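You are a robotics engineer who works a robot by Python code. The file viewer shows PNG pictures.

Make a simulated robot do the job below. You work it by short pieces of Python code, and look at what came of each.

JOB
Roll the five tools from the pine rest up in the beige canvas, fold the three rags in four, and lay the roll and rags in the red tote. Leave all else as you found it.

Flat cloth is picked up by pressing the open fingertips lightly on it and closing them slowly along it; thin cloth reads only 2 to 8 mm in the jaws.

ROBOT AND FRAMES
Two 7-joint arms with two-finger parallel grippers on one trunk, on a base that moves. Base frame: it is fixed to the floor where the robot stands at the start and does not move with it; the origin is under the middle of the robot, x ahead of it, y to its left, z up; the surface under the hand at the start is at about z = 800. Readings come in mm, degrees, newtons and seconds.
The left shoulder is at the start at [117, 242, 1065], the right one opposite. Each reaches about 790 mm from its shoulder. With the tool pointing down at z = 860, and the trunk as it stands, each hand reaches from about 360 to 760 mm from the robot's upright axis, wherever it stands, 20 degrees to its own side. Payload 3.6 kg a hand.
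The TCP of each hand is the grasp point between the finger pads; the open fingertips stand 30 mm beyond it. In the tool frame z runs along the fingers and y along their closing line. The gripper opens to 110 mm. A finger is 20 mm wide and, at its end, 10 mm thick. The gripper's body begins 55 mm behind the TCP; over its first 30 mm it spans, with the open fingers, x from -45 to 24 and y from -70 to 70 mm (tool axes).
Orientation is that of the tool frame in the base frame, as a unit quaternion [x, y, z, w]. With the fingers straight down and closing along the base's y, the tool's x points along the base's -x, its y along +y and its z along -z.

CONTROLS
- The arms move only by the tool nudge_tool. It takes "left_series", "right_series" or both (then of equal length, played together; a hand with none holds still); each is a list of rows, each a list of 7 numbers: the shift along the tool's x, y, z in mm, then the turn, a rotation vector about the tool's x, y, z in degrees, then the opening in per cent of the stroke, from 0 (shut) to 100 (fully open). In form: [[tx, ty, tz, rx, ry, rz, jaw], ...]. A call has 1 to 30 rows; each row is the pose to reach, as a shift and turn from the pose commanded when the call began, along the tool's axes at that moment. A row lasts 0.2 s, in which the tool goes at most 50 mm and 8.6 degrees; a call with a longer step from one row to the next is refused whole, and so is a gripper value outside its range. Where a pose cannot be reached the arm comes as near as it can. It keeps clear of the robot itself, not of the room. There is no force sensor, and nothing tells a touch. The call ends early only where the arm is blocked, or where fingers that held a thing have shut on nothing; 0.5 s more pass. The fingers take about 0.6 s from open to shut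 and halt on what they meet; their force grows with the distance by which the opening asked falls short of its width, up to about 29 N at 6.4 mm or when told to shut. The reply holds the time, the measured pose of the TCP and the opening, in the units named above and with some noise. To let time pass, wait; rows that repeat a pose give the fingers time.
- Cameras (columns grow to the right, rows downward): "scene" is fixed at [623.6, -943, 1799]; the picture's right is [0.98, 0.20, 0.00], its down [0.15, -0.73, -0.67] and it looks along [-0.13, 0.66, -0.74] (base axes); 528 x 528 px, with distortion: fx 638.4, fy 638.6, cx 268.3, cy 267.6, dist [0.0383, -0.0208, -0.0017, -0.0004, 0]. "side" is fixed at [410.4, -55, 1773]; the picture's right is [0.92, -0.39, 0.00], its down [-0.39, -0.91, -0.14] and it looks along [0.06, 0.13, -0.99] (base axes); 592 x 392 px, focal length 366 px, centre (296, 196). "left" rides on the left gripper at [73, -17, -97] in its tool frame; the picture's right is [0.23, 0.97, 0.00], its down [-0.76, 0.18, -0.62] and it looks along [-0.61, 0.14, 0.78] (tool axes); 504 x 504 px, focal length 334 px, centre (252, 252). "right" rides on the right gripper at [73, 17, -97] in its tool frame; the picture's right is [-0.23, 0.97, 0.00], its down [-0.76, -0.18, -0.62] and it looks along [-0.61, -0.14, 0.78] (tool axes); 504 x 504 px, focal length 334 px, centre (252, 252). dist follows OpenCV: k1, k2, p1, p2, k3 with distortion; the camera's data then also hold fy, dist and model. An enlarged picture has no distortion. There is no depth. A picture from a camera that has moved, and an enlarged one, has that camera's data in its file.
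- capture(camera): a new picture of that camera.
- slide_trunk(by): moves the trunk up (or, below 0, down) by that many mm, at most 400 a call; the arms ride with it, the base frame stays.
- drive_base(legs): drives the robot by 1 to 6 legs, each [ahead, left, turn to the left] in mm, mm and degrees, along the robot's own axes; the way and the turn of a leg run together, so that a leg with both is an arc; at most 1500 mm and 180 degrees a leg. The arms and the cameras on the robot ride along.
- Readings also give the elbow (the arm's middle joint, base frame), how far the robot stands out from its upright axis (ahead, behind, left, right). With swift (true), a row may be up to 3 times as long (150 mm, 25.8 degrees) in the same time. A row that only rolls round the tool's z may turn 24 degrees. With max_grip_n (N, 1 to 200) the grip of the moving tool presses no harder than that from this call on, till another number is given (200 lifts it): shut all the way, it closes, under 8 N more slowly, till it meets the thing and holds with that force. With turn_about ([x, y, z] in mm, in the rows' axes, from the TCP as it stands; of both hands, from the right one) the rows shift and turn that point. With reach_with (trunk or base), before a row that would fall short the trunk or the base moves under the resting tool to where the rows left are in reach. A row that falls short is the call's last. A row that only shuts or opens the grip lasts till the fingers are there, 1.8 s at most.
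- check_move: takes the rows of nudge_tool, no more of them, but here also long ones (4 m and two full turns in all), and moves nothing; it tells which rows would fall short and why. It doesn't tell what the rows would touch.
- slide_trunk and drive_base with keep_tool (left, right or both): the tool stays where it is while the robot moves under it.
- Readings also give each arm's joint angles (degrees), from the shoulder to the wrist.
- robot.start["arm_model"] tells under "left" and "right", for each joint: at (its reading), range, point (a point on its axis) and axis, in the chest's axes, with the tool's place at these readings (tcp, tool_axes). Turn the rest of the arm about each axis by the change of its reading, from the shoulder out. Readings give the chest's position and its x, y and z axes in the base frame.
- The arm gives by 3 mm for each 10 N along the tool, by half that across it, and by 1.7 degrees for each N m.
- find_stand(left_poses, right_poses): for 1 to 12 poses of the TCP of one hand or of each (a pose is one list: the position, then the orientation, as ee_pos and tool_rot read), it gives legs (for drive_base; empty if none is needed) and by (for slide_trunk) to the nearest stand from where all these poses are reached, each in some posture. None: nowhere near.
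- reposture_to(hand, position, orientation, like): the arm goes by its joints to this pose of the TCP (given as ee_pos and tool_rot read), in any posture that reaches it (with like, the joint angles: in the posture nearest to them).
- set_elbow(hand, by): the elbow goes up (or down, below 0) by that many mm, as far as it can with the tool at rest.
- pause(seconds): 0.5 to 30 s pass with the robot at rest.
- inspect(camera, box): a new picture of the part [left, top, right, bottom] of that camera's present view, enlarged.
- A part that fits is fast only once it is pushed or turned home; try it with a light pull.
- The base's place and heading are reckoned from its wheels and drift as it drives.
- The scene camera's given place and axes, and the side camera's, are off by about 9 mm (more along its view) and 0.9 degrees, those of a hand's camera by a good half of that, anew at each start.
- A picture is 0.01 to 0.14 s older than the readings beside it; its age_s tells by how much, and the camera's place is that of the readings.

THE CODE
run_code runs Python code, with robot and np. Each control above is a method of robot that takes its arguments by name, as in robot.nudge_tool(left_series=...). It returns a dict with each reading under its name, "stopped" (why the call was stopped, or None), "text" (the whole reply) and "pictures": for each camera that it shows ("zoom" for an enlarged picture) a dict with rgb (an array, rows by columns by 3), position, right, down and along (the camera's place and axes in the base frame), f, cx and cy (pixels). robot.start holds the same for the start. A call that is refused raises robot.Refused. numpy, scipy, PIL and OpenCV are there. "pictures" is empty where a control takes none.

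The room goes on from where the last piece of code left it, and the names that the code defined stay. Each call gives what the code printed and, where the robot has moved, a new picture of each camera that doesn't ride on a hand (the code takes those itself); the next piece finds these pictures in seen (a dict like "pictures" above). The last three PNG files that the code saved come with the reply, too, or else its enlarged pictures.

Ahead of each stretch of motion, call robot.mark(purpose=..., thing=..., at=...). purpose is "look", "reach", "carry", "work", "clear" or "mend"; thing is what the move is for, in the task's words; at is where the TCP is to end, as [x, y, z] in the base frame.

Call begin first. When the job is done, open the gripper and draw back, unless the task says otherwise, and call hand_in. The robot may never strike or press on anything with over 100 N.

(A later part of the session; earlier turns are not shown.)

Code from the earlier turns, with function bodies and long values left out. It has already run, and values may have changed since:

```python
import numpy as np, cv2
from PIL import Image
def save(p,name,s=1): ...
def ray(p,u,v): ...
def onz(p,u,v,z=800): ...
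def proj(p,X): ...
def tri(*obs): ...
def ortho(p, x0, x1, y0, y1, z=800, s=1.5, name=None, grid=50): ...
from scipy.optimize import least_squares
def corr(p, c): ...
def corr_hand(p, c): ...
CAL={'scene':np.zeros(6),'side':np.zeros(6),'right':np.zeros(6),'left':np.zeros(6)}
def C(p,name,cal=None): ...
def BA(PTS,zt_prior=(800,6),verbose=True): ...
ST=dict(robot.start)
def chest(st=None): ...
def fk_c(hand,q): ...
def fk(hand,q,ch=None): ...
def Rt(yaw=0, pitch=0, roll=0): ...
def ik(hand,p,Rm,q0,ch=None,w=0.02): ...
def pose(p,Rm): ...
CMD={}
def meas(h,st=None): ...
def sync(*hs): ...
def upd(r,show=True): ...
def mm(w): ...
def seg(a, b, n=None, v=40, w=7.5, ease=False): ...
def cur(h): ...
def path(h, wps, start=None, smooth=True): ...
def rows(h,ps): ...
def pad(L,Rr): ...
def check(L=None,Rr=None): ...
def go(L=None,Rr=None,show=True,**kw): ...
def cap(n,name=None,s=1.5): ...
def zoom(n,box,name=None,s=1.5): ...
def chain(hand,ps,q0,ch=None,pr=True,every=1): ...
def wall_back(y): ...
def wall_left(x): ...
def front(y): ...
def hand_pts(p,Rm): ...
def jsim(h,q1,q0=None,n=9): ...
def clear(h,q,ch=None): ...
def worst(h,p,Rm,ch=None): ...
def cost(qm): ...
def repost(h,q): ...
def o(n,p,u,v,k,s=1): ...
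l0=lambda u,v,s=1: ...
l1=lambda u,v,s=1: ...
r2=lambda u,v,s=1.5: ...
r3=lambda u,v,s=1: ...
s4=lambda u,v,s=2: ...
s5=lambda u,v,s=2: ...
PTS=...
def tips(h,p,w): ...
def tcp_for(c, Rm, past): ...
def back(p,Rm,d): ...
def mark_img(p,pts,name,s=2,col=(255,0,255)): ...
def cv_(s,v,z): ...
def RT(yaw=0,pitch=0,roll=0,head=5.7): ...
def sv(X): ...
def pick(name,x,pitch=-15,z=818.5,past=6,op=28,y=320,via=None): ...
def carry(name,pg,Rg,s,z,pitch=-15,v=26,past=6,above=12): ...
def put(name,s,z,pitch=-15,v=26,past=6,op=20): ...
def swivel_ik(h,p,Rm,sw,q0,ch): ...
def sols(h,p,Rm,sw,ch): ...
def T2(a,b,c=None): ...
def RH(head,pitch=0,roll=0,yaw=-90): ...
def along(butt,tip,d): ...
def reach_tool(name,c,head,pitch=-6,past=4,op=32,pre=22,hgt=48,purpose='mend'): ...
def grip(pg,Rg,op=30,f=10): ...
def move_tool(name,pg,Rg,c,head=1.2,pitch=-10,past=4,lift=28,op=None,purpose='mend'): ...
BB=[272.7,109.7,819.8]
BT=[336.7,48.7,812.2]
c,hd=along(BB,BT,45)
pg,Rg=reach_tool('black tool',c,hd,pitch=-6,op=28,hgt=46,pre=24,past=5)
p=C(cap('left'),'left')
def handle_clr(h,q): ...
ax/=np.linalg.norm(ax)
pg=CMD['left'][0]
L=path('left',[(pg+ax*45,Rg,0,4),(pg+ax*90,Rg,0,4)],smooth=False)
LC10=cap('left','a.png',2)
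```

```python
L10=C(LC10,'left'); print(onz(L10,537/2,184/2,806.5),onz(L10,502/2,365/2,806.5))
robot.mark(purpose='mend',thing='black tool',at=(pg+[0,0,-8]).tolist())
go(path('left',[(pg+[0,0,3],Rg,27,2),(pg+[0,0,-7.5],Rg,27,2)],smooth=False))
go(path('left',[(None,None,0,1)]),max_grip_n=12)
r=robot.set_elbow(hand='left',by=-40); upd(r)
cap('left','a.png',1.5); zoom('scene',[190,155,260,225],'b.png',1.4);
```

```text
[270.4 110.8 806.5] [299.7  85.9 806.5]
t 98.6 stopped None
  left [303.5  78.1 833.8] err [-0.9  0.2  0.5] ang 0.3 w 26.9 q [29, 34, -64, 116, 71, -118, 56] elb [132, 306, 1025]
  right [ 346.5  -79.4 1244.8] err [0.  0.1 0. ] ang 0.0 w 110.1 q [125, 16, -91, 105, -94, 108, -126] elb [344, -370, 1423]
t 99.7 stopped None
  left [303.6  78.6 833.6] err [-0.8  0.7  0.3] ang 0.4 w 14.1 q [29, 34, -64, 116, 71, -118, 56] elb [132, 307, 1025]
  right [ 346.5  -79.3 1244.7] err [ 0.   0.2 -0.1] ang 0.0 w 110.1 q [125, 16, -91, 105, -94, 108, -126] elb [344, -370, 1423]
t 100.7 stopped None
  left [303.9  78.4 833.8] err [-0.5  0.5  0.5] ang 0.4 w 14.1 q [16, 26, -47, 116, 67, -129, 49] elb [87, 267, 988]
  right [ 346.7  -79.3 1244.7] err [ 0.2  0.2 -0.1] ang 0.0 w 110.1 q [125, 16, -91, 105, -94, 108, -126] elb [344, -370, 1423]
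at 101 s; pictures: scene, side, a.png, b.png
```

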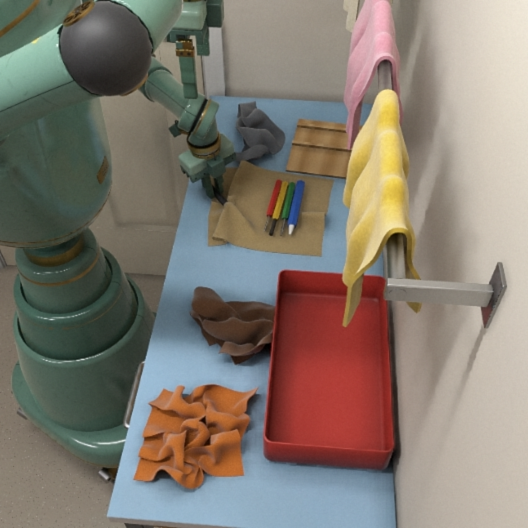

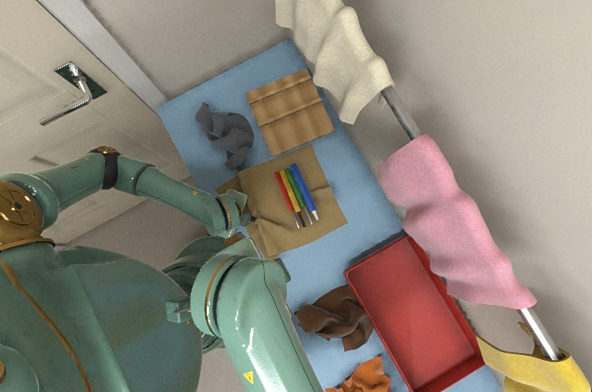

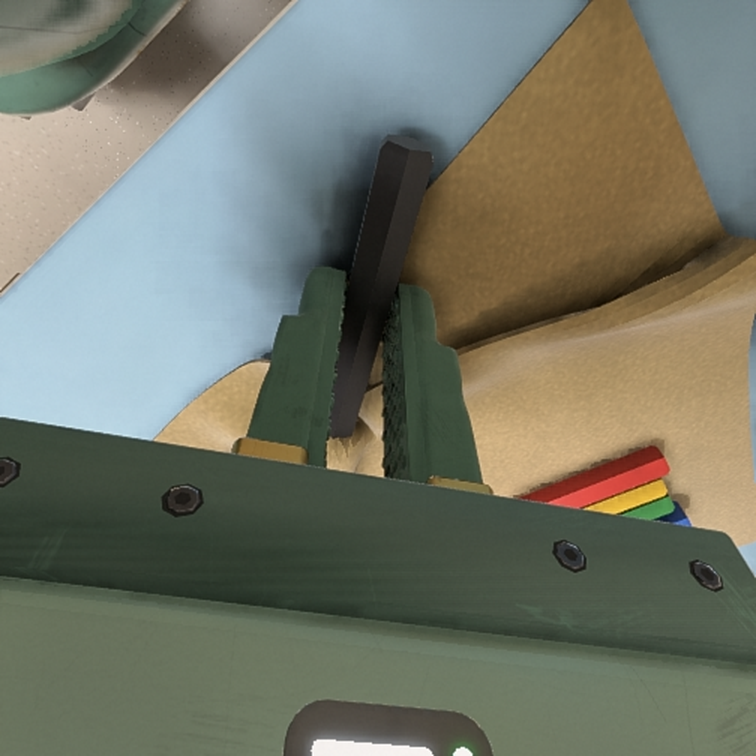

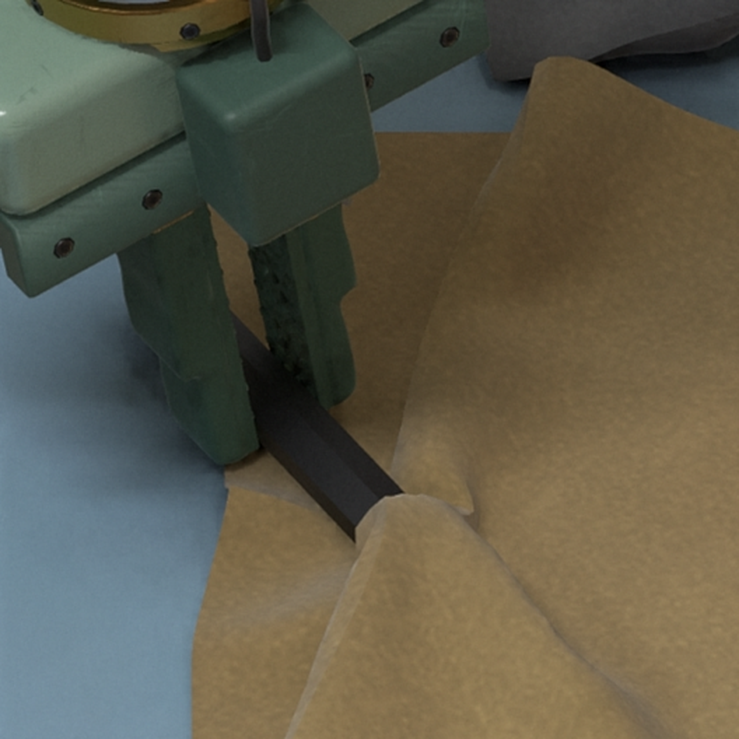

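```python
pg=CMD['left'][0]; ax=np.array([-.724,.69,0]); 
Rg2=RH(46,-14)
robot.mark(purpose='mend',thing='black tool',at=(pg+ax*85).tolist())
L=path('left',[(pg+ax*8+[0,0,4],Rg,0,1),(pg+ax*40+[-2,-2,6],Rg2,0,4)],smooth=False)
go(L); print(handle_clr('left',ST['left_joint angles']))
cap('left','a.png',1.5); zoom('scene',[180,140,350,270],'b.png',1.8);
```

```text
t 102.1 stopped None
  left [273.1 103.8 840.2] err [-0.3  0.3  0.9] ang 0.3 w 14.1 q [11, 32, -50, 124, 58, -130, 52] elb [57, 291, 994]
  right [ 346.5  -79.3 1244.7] err [ 0.   0.2 -0.1] ang 0.0 w 110.1 q [125, 16, -91, 105, -94, 108, -126] elb [344, -370, 1423]
57.657632337048625
at 102 s; pictures: scene, side, a.png, b.png
```

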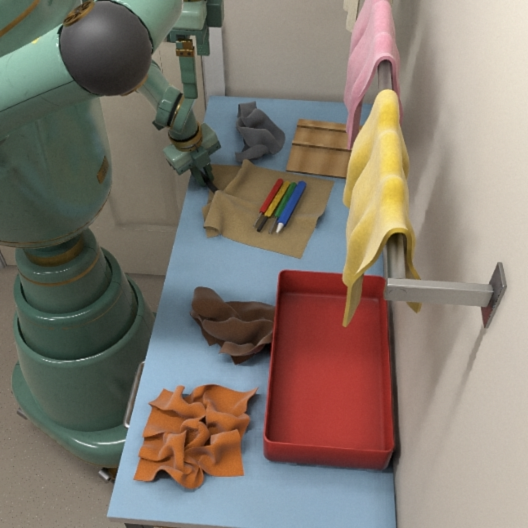

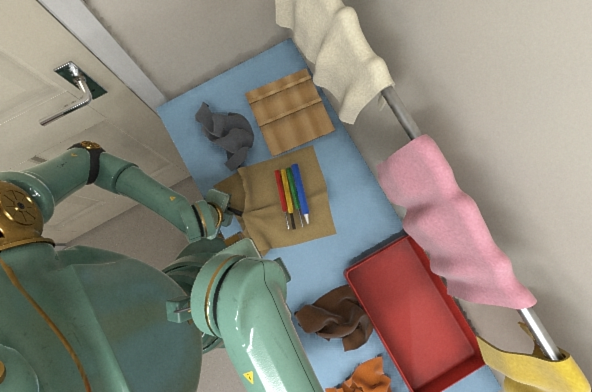

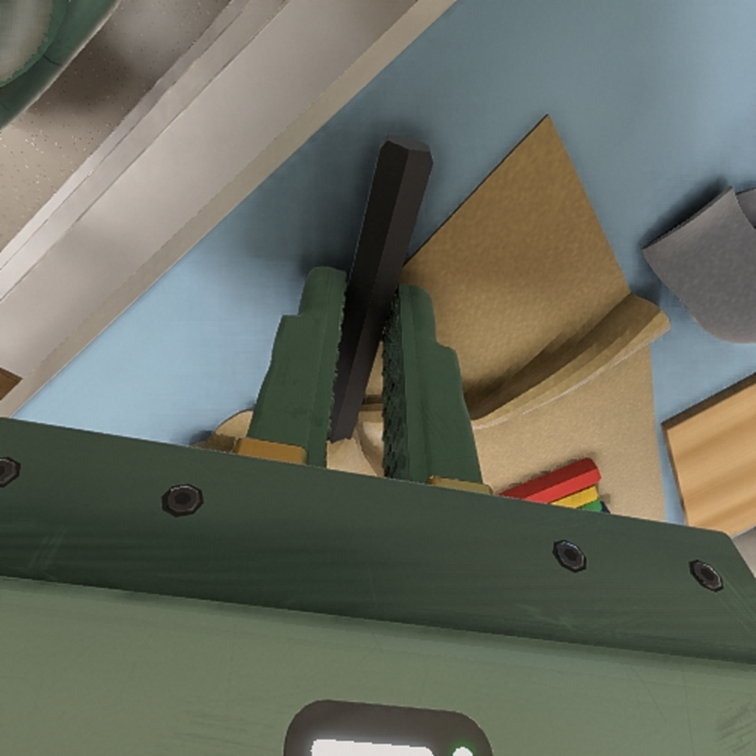

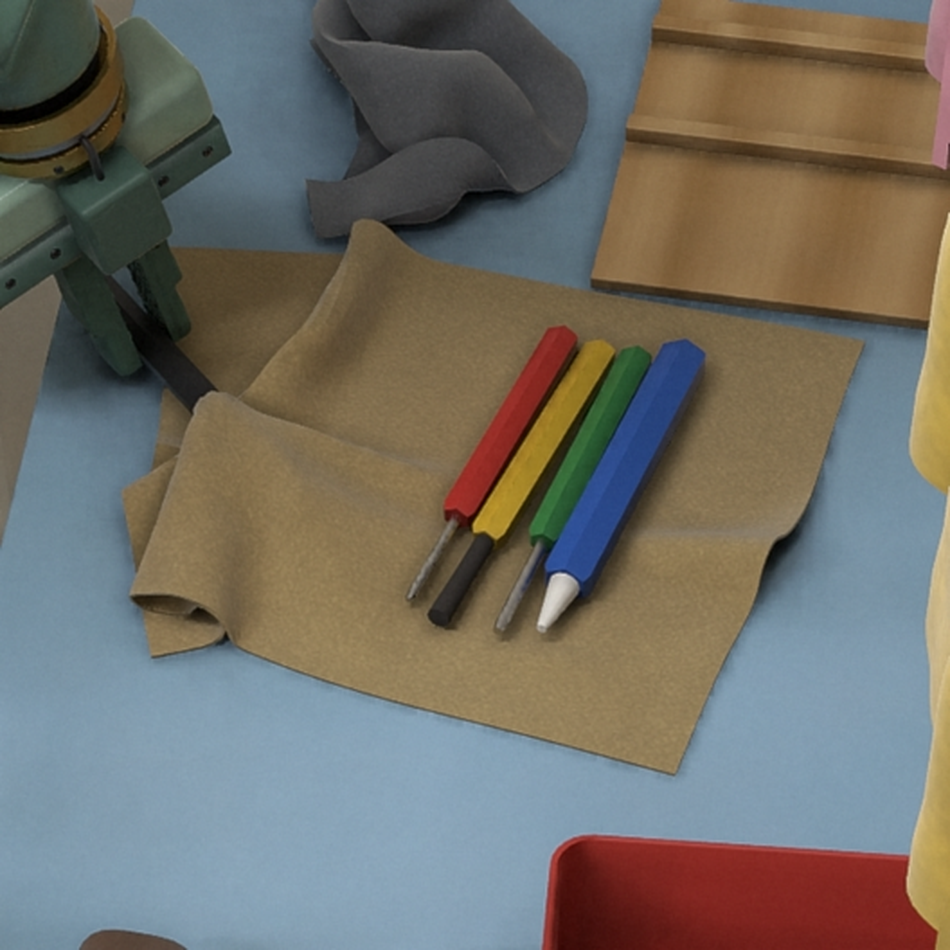

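```python
ZS=zoom('scene',[180,140,350,270]); ZD=zoom('side',[195,130,365,275]); zs=C(ZS,'scene'); zd=C(ZD,'side')
a=ortho(zd,220,600,-120,220,z=810,s=2.2,grid=20); b=ortho(zs,220,600,-120,220,z=810,s=2.2,grid=20)
Image.fromarray(np.hstack([a,b])).save('a.png')
zoom('scene',[192,178,252,244],'b.png',1.8)
QR,e=swivel_ik('right',np.array([325,-75,905.]),RH(0,0,10,90),50,np.array([35,10,-70,105,75,-115,20.]),chest()); print(QR,e)
jsim('right',QR,n=11); print(fk('left',ST['left_joint angles'])[2])
```

```text
[  44.5   18.   -71.3  112.1   84.6 -116.5   34.6] 3.921196064493502e-05
[ 346.4  -79.4 1245. ] elb [ 344.4 -369.8 1423.1] wr [ 346.6  -80.6 1435. ] table clr 412
[ 305.6  -24.5 1227.4] elb [ 363.  -369.  1385.1] wr [ 360.6  -80.  1400.6] table clr 376
[ 273.3   26.6 1242. ] elb [ 376.3 -368.8 1344.9] wr [ 370.9  -80.1 1365.3] table clr 388
[ 272.3   67.4 1274.7] elb [ 384.  -369.2 1303.2] wr [ 377.6  -81.1 1329.5] table clr 431
[ 309.7   93.6 1297.9] elb [ 385.9 -370.3 1261. ] wr [ 380.6  -82.7 1293.5] table clr 433
[ 371.5  102.7 1285.5] elb [ 382. -372. 1219.] wr [ 379.9  -85.1 1257.7] table clr 390
[ 429.5   93.9 1227.8] elb [ 372.4 -374.3 1177.9] wr [ 375.7  -88.3 1222.4] table clr 344
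[ 456.4   68.1 1136.7] elb [ 357.3 -377.2 1138.6] wr [ 368.   -92.2 1187.9] table clr 262
[ 440.6   27.8 1037.8] elb [ 337.  -380.7 1101.8] wr [ 356.9  -96.7 1154.5] table clr 169
[390.  -22.1 956.6] elb [ 311.9 -384.7 1068.3] wr [ 342.5 -102.  1122.5] table clr 104
[325. -75. 905.] elb [ 282.5 -389.1 1038.5] wr [ 324.9 -107.9 1092.2] table clr 71
[[  31.3   73.2 1267.3]
 [  24.3  140.8 1267.3]
 [  27.7  191.  1188.4]
 [  57.   290.9  994.2]
 [ 125.   222.5  986.5]
 [ 241.7   70.1 1025.1]
 [ 250.7   79.9  971.8]]
at 102 s; pictures: a.png, b.png
```

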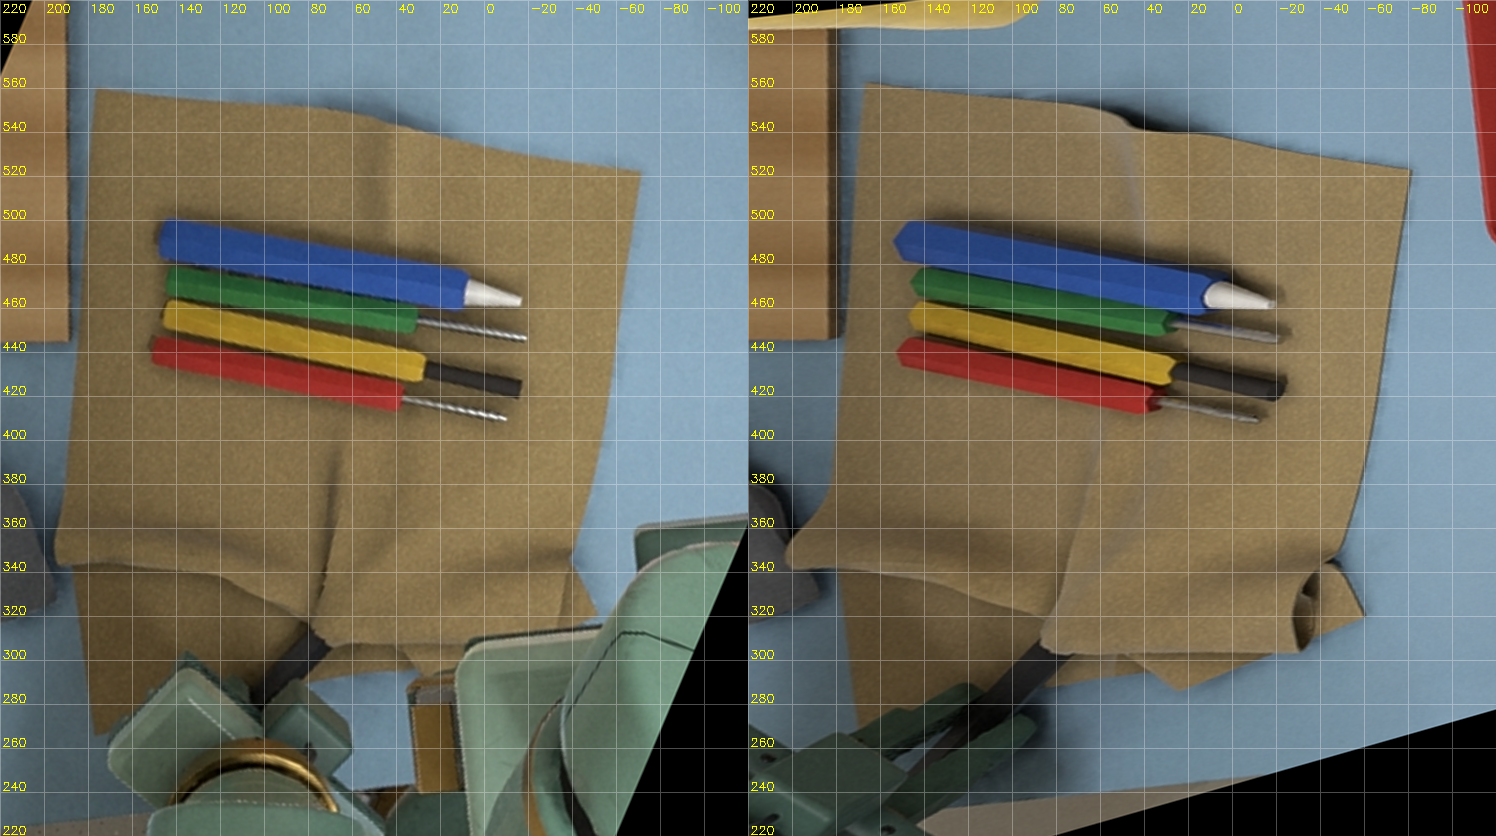

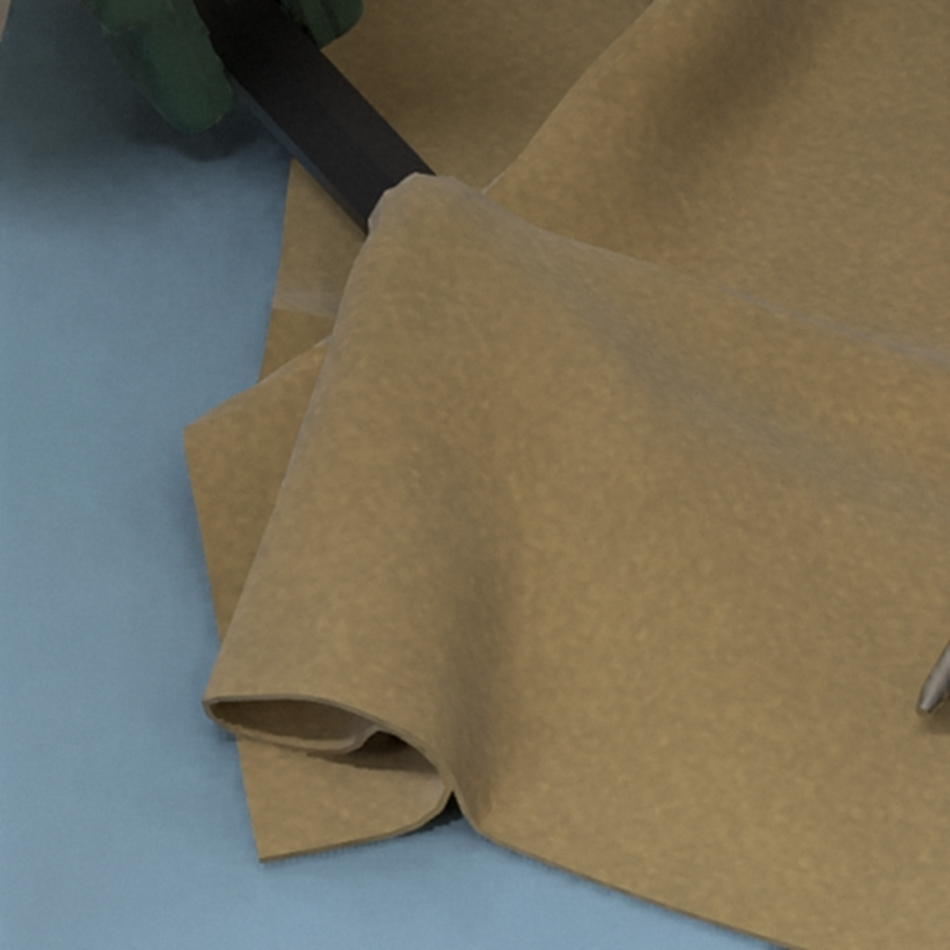

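```python
RR=RH(0,0,16,90)
QR,e=swivel_ik('right',np.array([326,-45,890.]),RR,50,QR,chest()); print(QR,e)
robot.mark(purpose='mend',thing='beige canvas',at=[326,-22,830])
r=repost('right',QR)
RC4=cap('right','a.png',2); zoom('scene',[170,110,350,290],'b.png',1.6);
```

```text
[  44.1   16.5  -73.2  108.    77.1 -103.7   27.4] 4.3340297185961084e-05
t 106.8 stopped None
  left [272.7 103.4 839.9] err [-0.7 -0.1  0.6] ang 0.3 w 14.1 q [11, 32, -50, 124, 58, -130, 53] elb [57, 291, 994]
  right [326.  -44.9 889.3] err [ 0.   0.1 -0.7] ang 0.3 w 110.1 q [45, 17, -74, 108, 77, -103, 28] elb [284, -381, 1039]
at 107 s; pictures: scene, side, a.png, b.png
```

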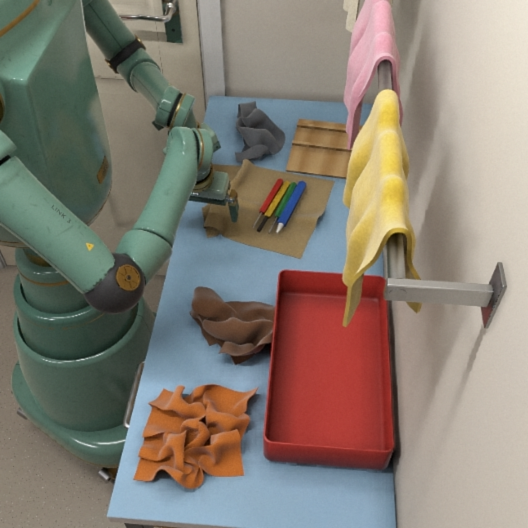

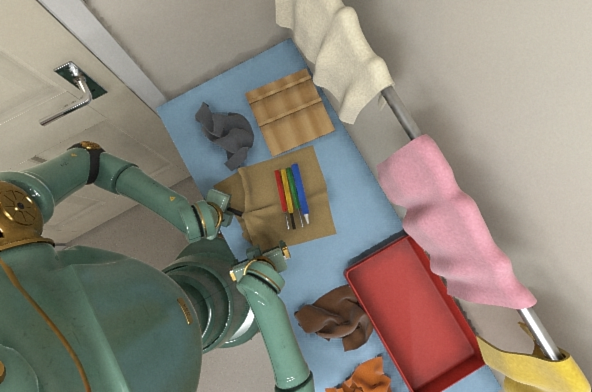

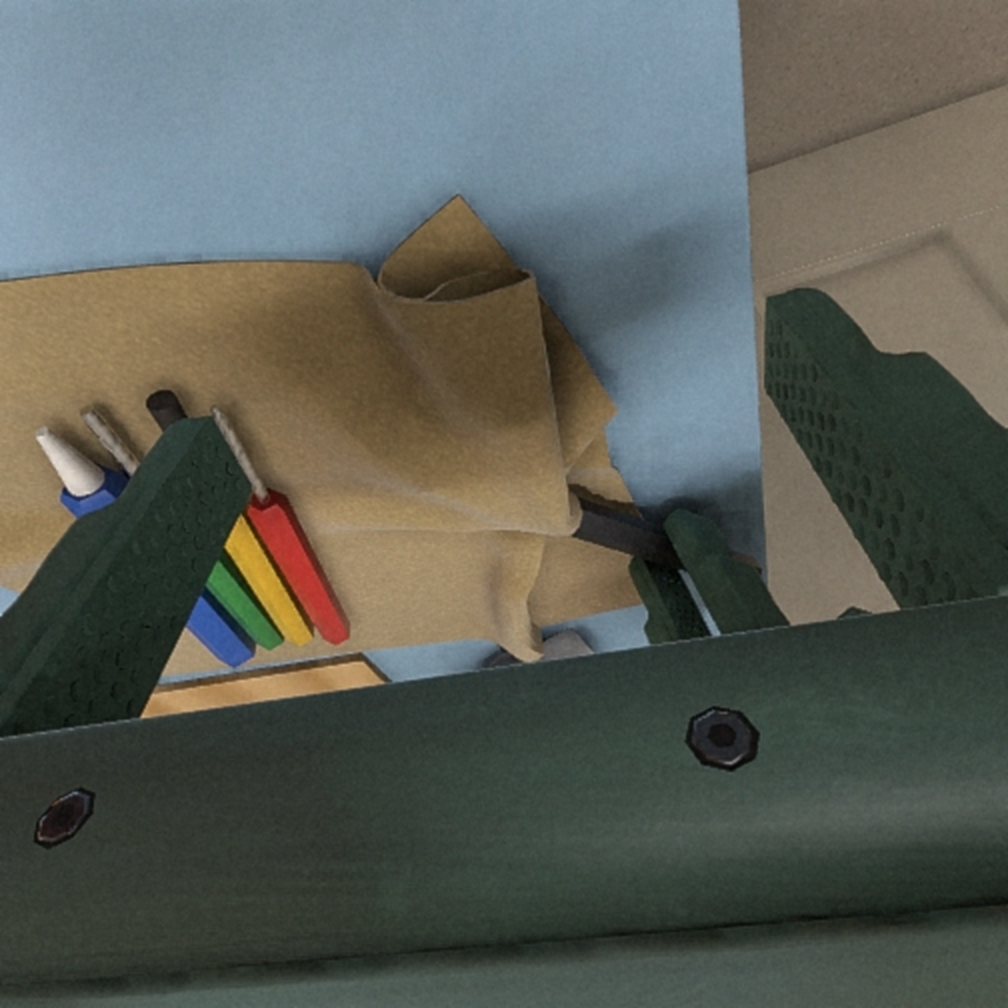

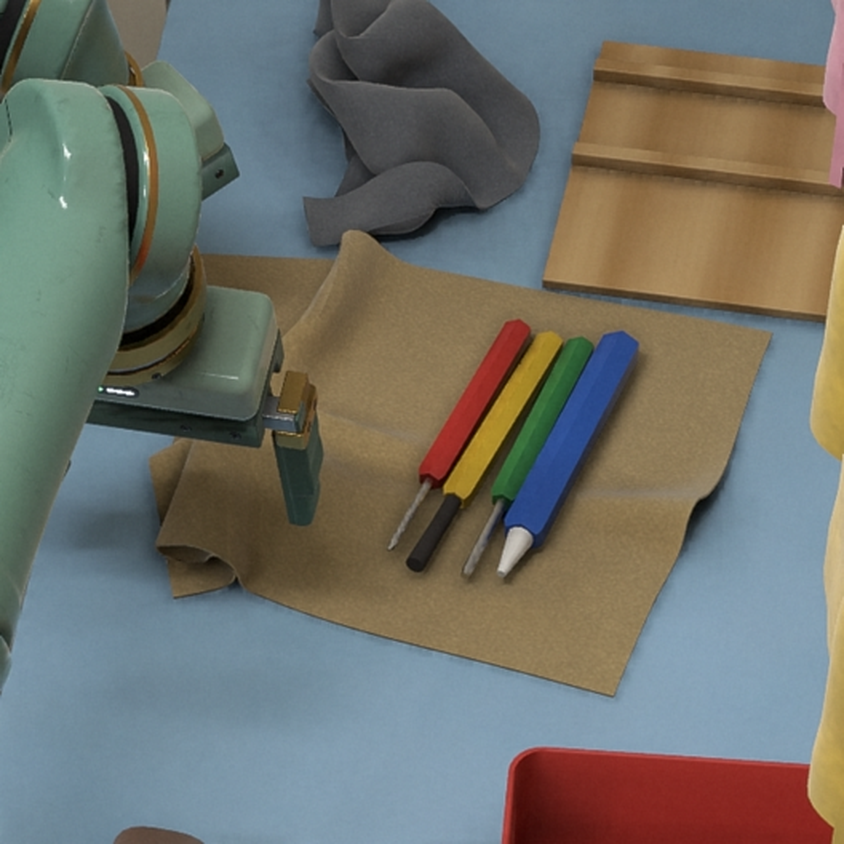

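```python
ZS=zoom('scene',[180,140,350,270]); ZD=zoom('side',[195,130,365,275],'b.png',1.8)
r4=lambda u,v,s=1:o('right',RC4,u,v,2,s); sS=lambda u,v,s=1:o('scene',ZS,u,v,1.8,s)
PTS+=[(None,[r4(42,432),sS(541,630),('side',ZD,*proj(C(ZD,'side'),[463,-17,810])[0],2)]),
      (None,[r4(216,409),sS(411,598),('side',ZD,*proj(C(ZD,'side'),[410,-10,809])[0],2)]),
      (1.5,[r4(459,195),sS(151,657)]),(1.5,[r4(615,411),sS(122,492)])]
zt=BA(PTS)
R4=C(RC4,'right'); print(tips('right',R4,110)*2)
print([onz(R4,u/2,v/2,z) for u,v,z in[(532,272,816),(380,285,808),(572,530,822)]])
```

```text
{'scene': [-4.64, 16.4, -14.22, -1.65, -0.53, -0.48], 'side': [2.24, -0.67, 5.82, -0.31, -0.02, 0.15], 'right': [8.06, -5.96, 15.07, -0.31, -0.83, -0.47], 'left': [5.66, -1.85, 0.54, 0.04, 0.1, -0.19]} zt 797.3808931688505 cost 68.2699478608351
[[ 615.4  -48.9  798.5]
 [ 297.7  -80.1  798.6]
 [ 271.1  176.2  798.8]
 [ 450.5  192.5  800.7]
 [ 448.8  389.9  800.1]
 [ 636.7  194.6  801.1]
 [ 636.   391.4  798.1]
 [ 587.5  207.1  803.6]
 [ 464.9  210.3  816.1]
 [ 501.9  210.7  816.2]
 [ 538.7  211.8  816.4]
 [ 582.9  210.8  816. ]
 [ 623.1  209.8  818.4]
 [ 203.8  444.7  797.4]
 [ 502.8 -390.7  823.1]
 [ 439.7 -348.9  806.7]
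 [ 466.7  -14.3  807.5]
 [ 414.7   -5.7  805.3]
 [ 323.9  -48.7  799.1]
 [ 291.2   35.   799.3]]
[[195.6 431.9]
 [242.1 507.3]
 [761.  316. ]
 [760.5 412.3]]
[array([311. , -35.7, 816. ]), array([349. , -36.2, 808. ]), array([317.5,  67.1, 822. ])]
at 107 s; pictures: b.png
```

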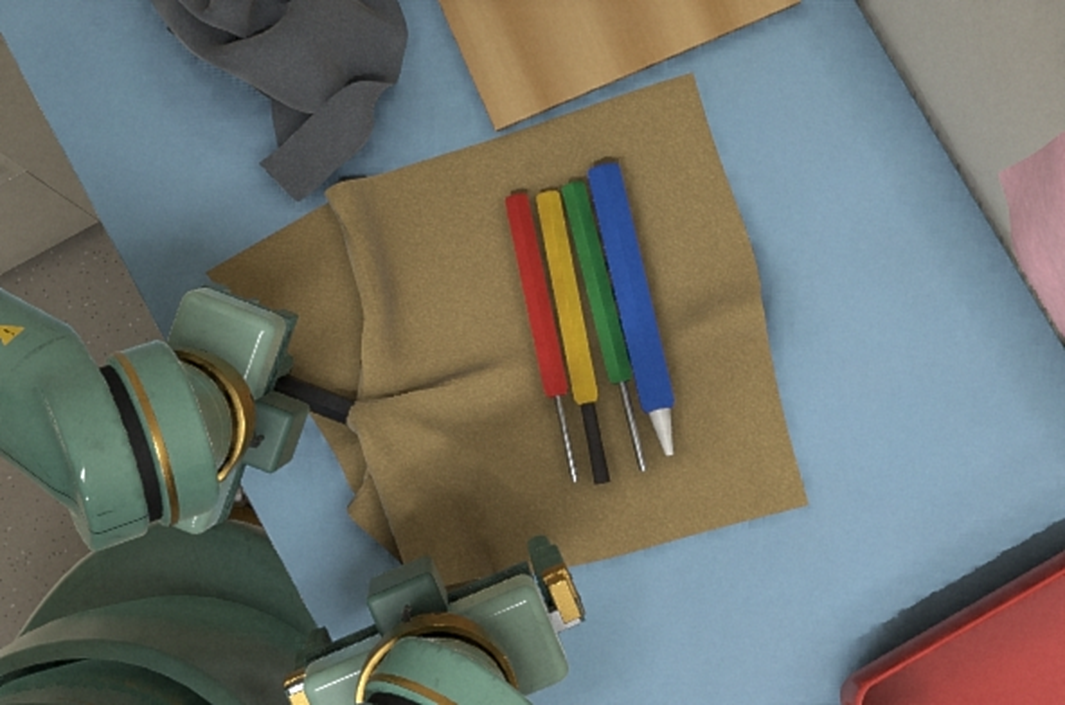

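```python
CAL.update({'scene':np.array([-5.7,2.17,-4.17,-1.58,-0.4,-0.47]),'side':np.array([-0.02,-3.5,14.65,-0.33,0.14,0.16]),'left':np.array([2.58,1.54,-4.5,0.06,0.1,-0.04])}); zt=798.7
zs=C(ZS,'scene'); zd=C(ZD,'side')
W=[(tri((zs,541/1.8,630/1.8),(zd,670/1.8,455/1.8))[0],(42,432)),(tri((zs,411/1.8,598/1.8),(zd,574/1.8,482/1.8))[0],(216,409)),
   (onz(zs,151/1.8,657/1.8,800.3),(459,195)),(onz(zs,122/1.8,492/1.8,800.3),(615,411)),(np.array([445.4,190.9,802.7]),(366,654))]
P,Rm=meas('right')
F=[((8.5,-55,29),(213,417)),((-8.5,-55,29),(252,488)),((8.5,55,29),(767,298)),((-8.5,55,29),(766,387))]
def f(x):
    c=corr_hand(RC4,x[:6]); r=list(x[:3]/4)+list(x[3:6]/.4)+list(x[6:]/3.5)
    for X,uv in W: r+=list((proj(c,X+x[6:])[0]*2-uv)/4)
    for X,uv in F: r+=list((proj(c,P+Rm.apply(X))[0]*2-uv)/6)
    return r
s=least_squares(f,np.zeros(9)); print(s.x.round(2).tolist(),s.cost,np.round(s.fun[9:],1))
CAL['right']=s.x[:6]; OFF={'left':np.zeros(3),'right':s.x[6:].copy()}
R4=C(RC4,'right'); print([onz(R4,u/2,v/2,z) for u,v,z in[(532,272,816),(380,285,808),(572,530,822)]])
```

```text
[3.89, -0.0, 9.9, -0.01, -0.03, 0.14, 9.84, 5.77, -0.47] 17.696507487295836 [ 0.4 -0.5 -1.1  0.3  0.3  0.7  2.2 -1.8 -1.6  0.7  0.8  0.6  0.5 -0.6
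 -0.8  0.9 -0.8 -0.6]
[array([312.9, -32.3, 816. ]), array([352.4, -33.4, 808. ]), array([319.3,  76.3, 822. ])]
at 107 s; pictures: none, as the robot has not moved
```

```python
def tip2tcp(t,Rm): return np.array(t,float)-30*Rm.apply([0,0,1])
pr=tip2tcp([333,-10,804],RR)
robot.mark(purpose='mend',thing='beige canvas',at=pr.tolist())
Rr=path('right',[(back(pr,RR,25),RR,64,2),(pr,RR,60,2)]); check(None,Rr); go(None,Rr)
go(None,path('right',[(None,None,0,5)],smooth=False),max_grip_n=18)
cap('right','a.png',1.6); cap('left','b.png',1.6);
```

```text
check: every row is in reach
t 108.2 stopped None
  left [272.8 103.4 839.8] err [-0.6 -0.1  0.5] ang 0.3 w 14.1 q [11, 32, -50, 124, 58, -130, 52] elb [57, 291, 994]
  right [333.2 -18.2 833.7] err [0.2 0.1 0.9] ang 0.3 w 58.9 q [42, 11, -76, 95, 68, -93, 18] elb [269, -353, 1022]
t 111.1 stopped None
  left [272.6 103.3 839.9] err [-0.8 -0.2  0.6] ang 0.3 w 14.1 q [11, 32, -50, 124, 58, -130, 53] elb [57, 291, 994]
  right [333.3 -18.1 834. ] err [0.3 0.2 1.2] ang 0.3 w 4.5 q [42, 11, -76, 95, 68, -93, 18] elb [269, -353, 1023]
at 111 s; pictures: scene, side, a.png, b.png
```

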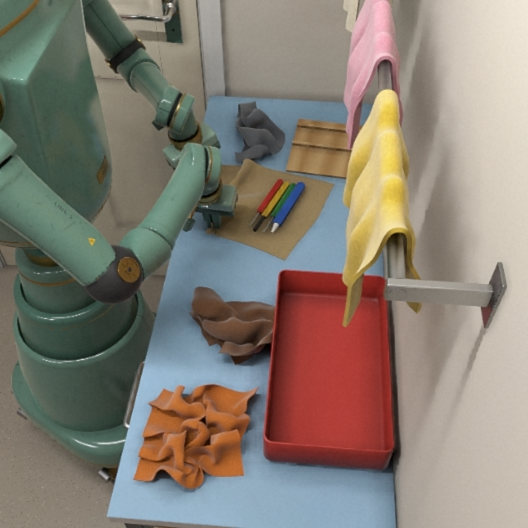

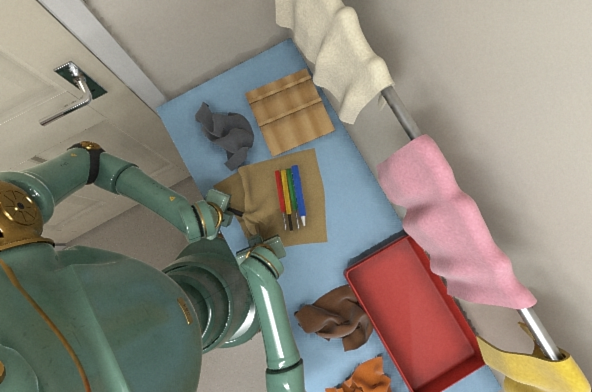

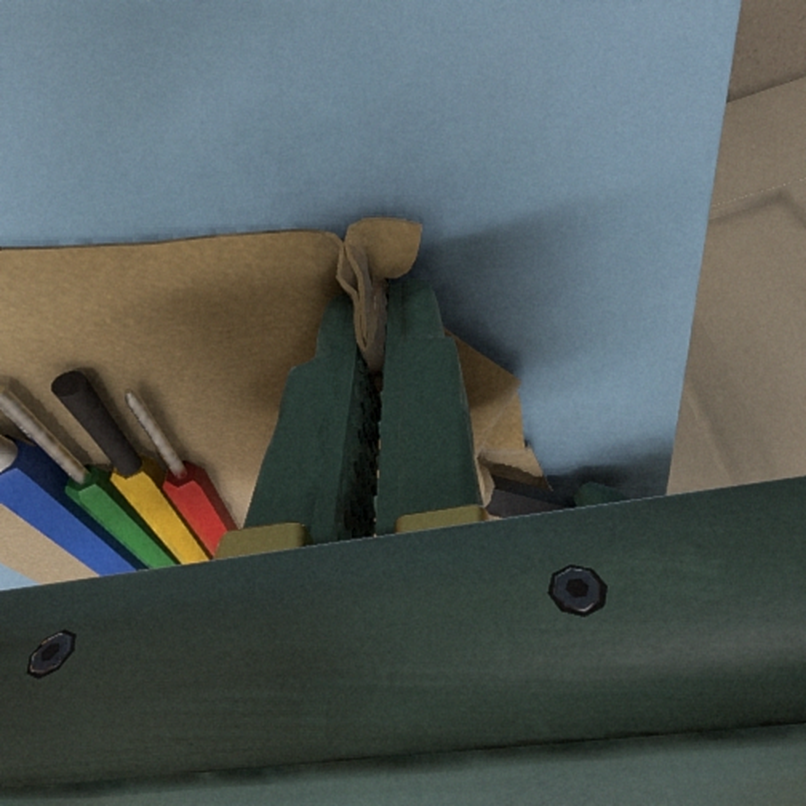

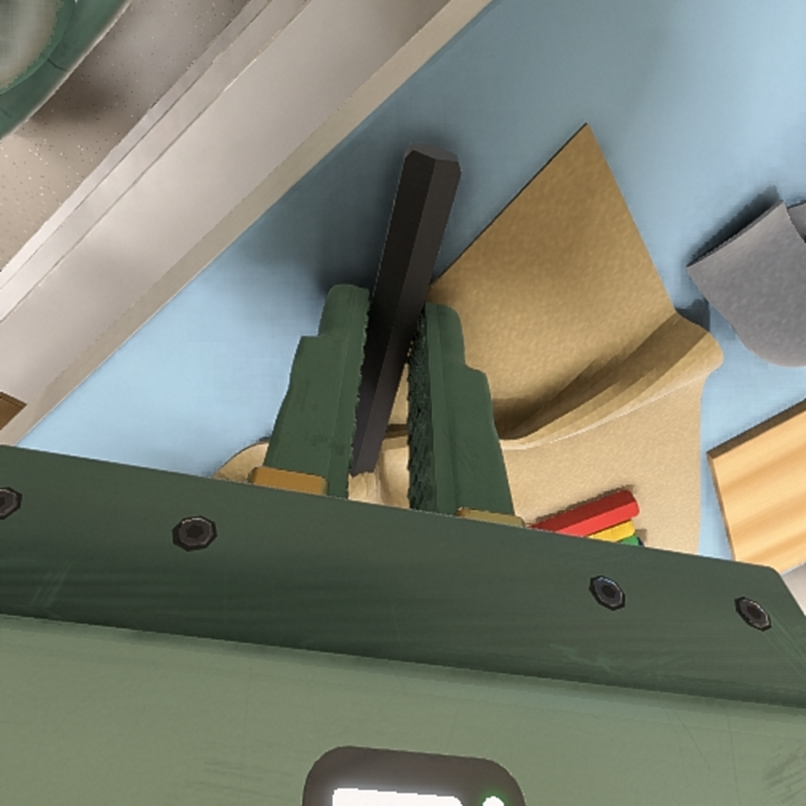

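```python
H=np.array([318,68,0.])
def pullpose(d,h,z,pit=-18):
    Rm=RH(h,pit); c=H+d*np.array([-np.sin(np.radians(h)),np.cos(np.radians(h)),0]); c[2]=z
    return tcp_for(c,Rm,4),Rm
a=pullpose(88,36,816); b=pullpose(135,26,820,-20)
L=path('left',[(a[0],a[1],0,6)],smooth=False); L2_=path('left',[(b[0],b[1],0,7)],start=L[-1],smooth=False)
for q in chain('left',L+L2_,ST['left_joint angles'],every=4)[::4]: print(round(handle_clr('left',q)))
robot.mark(purpose='mend',thing='black tool',at=b[0].tolist())
go(L,max_grip_n=22)
cap('left','a.png',1.6); zoom('side',[195,130,365,275],'b.png',1.8); cap('right','c.png',1.4);
```

```text
[271, 109, 840] e0.0 [11, 34, -51, 125, 56, -127, 50] elb [55, 299, 999] wr [237, 75, 1023]
[262, 129, 840] e0.0 [10, 40, -53, 128, 51, -120, 43] elb [46, 328, 1017] wr [217, 95, 1022]
[256, 156, 842] e0.0 [10, 48, -55, 131, 47, -110, 35] elb [38, 361, 1044] wr [204, 124, 1022]
[251, 185, 844] e0.0 [9, 57, -55, 132, 43, -99, 27] elb [29, 390, 1077] wr [192, 157, 1023]
49
17
-11
-6
t 112.7 stopped None
  left [258.6 132.6 841.8] err [-1.2 -1.9  1.1] ang 0.3 w 13.4 q [10, 42, -54, 129, 50, -118, 41] elb [43, 335, 1022]
  right [333.  -17.4 834.2] err [0.  0.9 1.4] ang 0.3 w 4.5 q [42, 11, -76, 95, 68, -93, 18] elb [269, -352, 1022]
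at 114 s; pictures: scene, side, a.png, b.png, c.png
```

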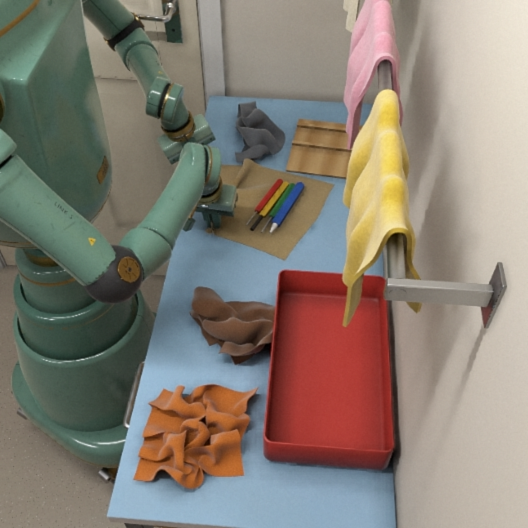

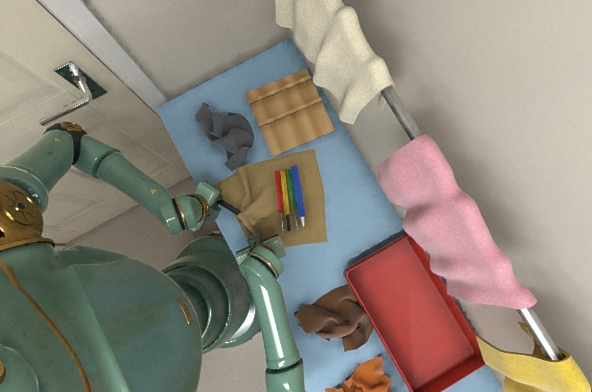

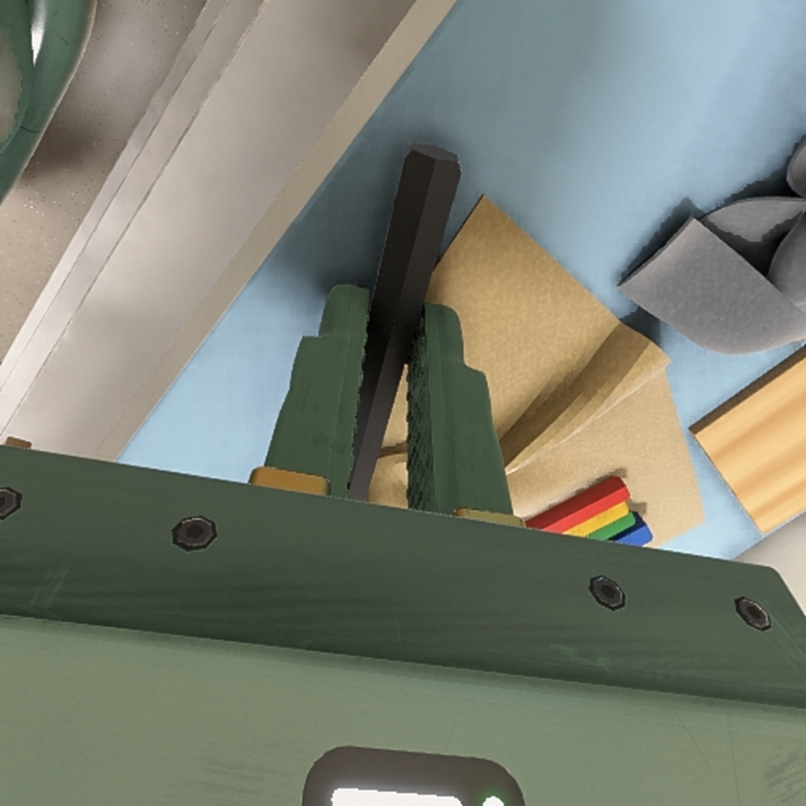

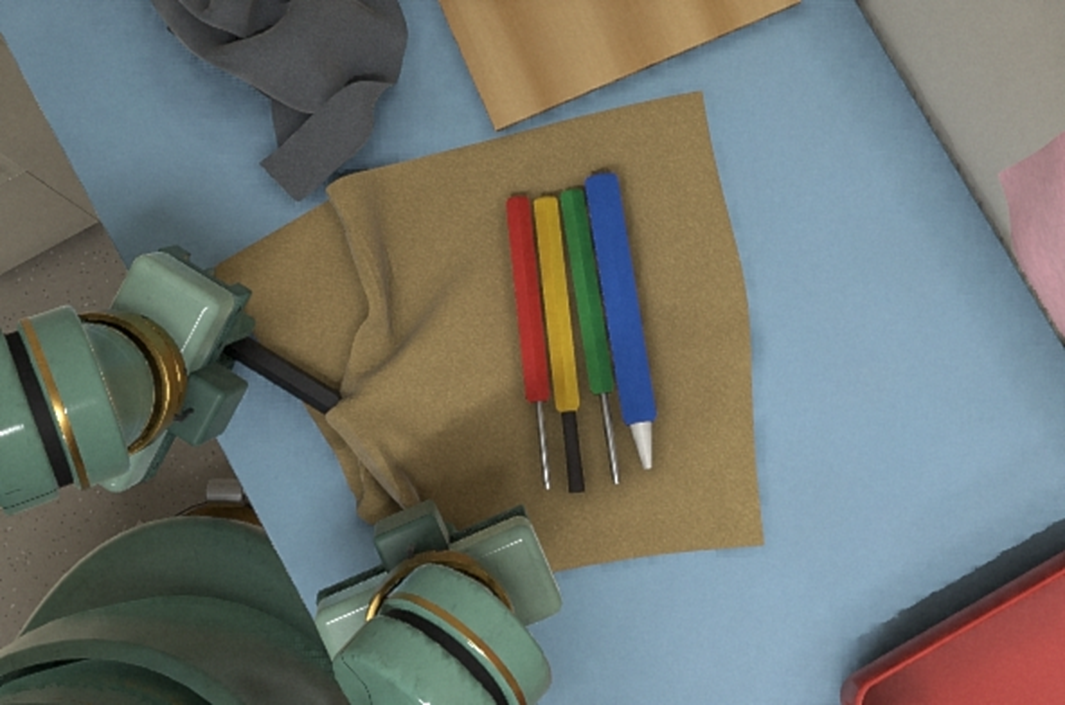

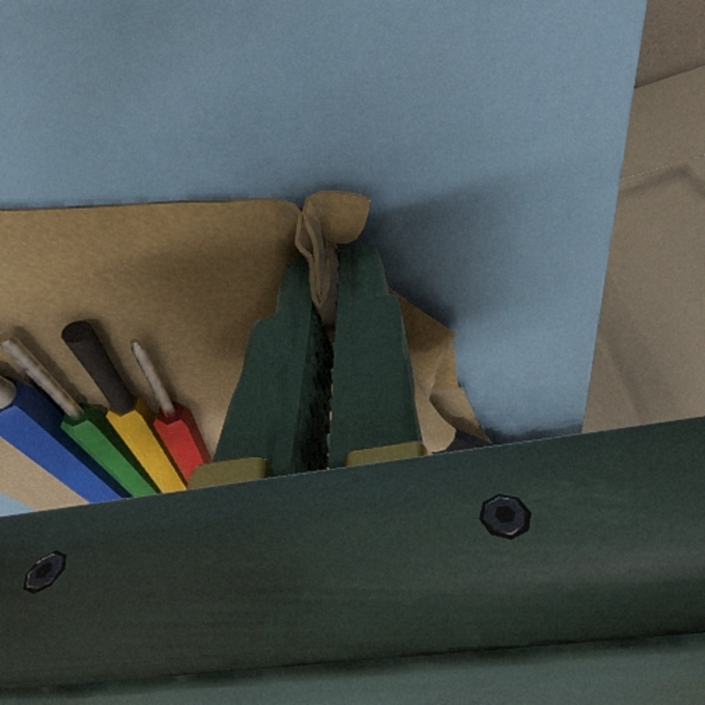

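```python
p=CMD['right'][0]
robot.mark(purpose='mend',thing='beige canvas',at=(p+[18,-50,8]).tolist())
go(None,path('right',[(p+[2,-5,6],None,0,1),(p+[18,-50,8],None,0,8)],smooth=False))
zoom('side',[195,130,365,295],'b.png',1.8); cap('right','c.png',1.4);
```

```text
t 116.0 stopped None
  left [258.8 134.6 841.5] err [-1.   0.1  0.8] ang 0.2 w 13.4 q [10, 42, -54, 129, 50, -118, 41] elb [43, 335, 1022]
  right [351.5 -68.4 841.5] err [ 0.5 -0.1  0.7] ang 0.3 w 4.2 q [42, 20, -74, 101, 72, -92, 15] elb [272, -400, 1032]
at 116 s; pictures: scene, side, b.png, c.png
```

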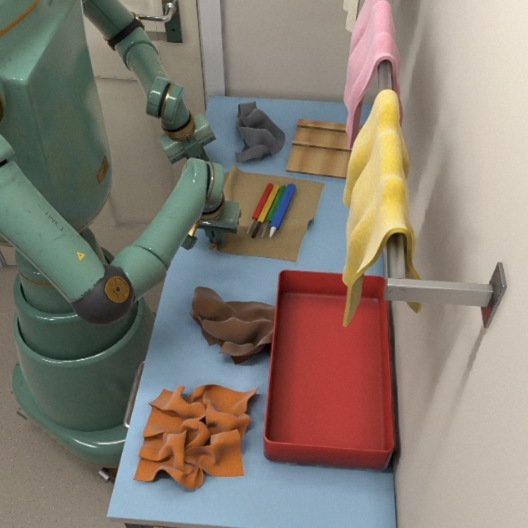

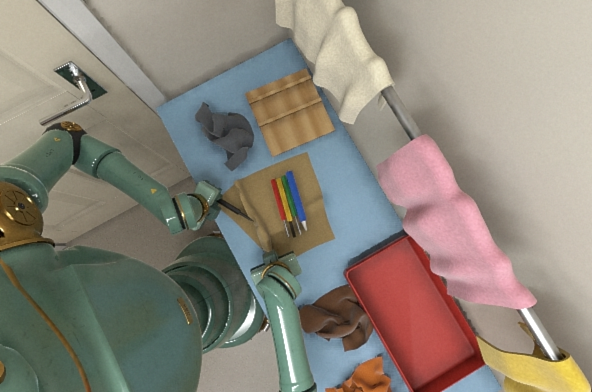

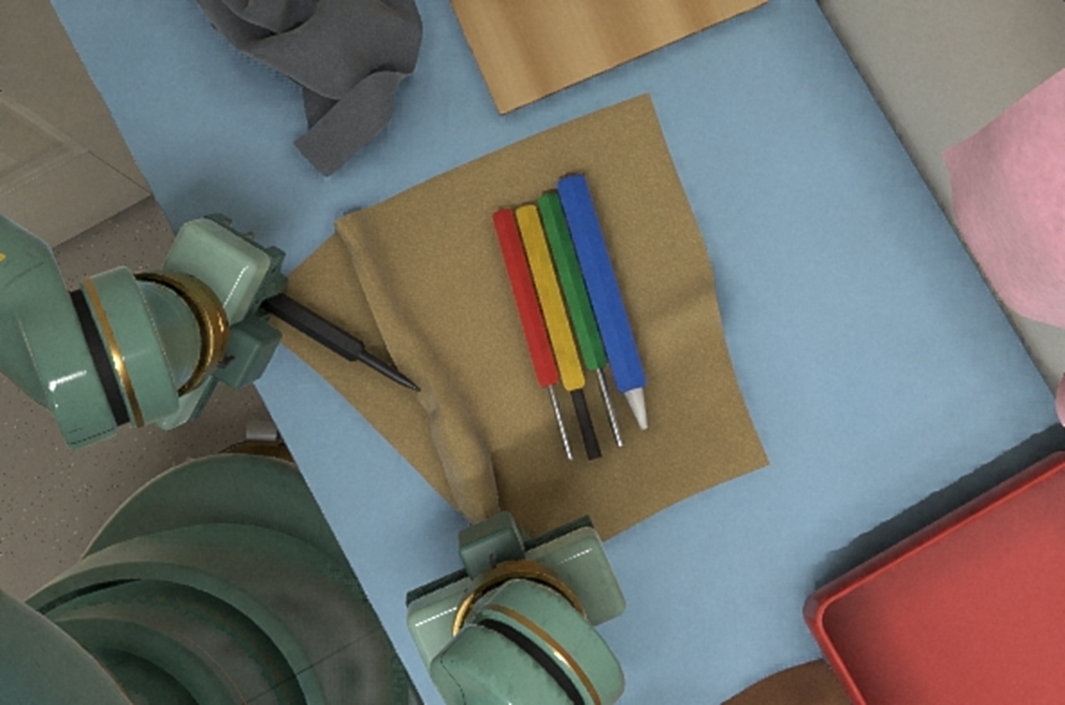

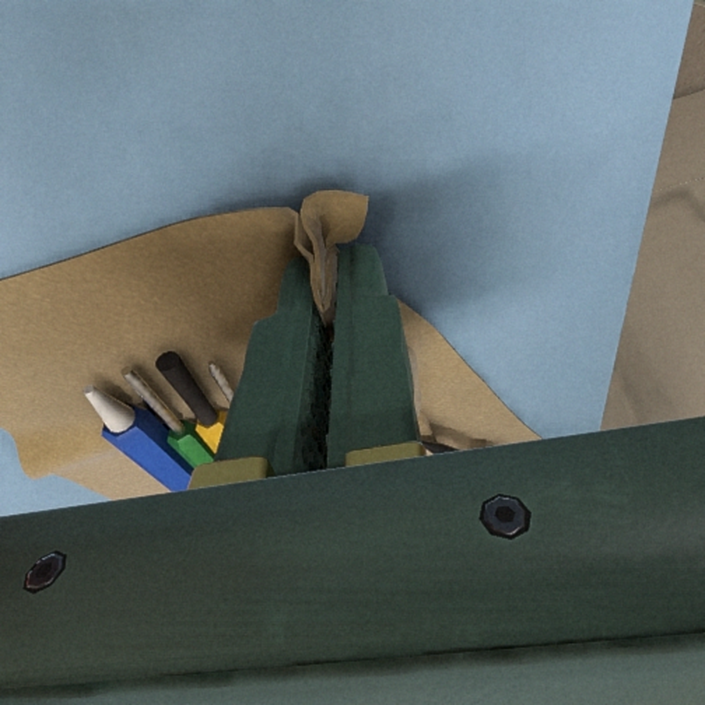

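```python
p=CMD['right'][0]; pl,Rl=CMD['left']
robot.mark(purpose='mend',thing='black tool',at=(pl+[0,0,30]).tolist())
go(path('left',[(pl,None,0,2),(pl+[4,0,30],None,0,2)],smooth=False),path('right',[(p+[6,-14,0],None,0,2)],smooth=False))
ZD=zoom('side',[195,130,365,295]); zd=C(ZD,'side'); ortho(zd,220,600,-140,220,z=808,s=2.4,grid=20,name='a.png'); cap('right','c.png',1.4);
```

```text
t 117.3 stopped None
  left [262.8 134.6 871.5] err [-1.   0.1  0.8] ang 0.3 w 13.4 q [10, 42, -50, 134, 57, -127, 45] elb [48, 334, 1022]
  right [357.4 -82.3 840.8] err [ 0.4 -0.  -0. ] ang 0.3 w 4.2 q [42, 22, -73, 101, 73, -91, 13] elb [271, -411, 1034]
at 117 s; pictures: scene, side, a.png, c.png
```

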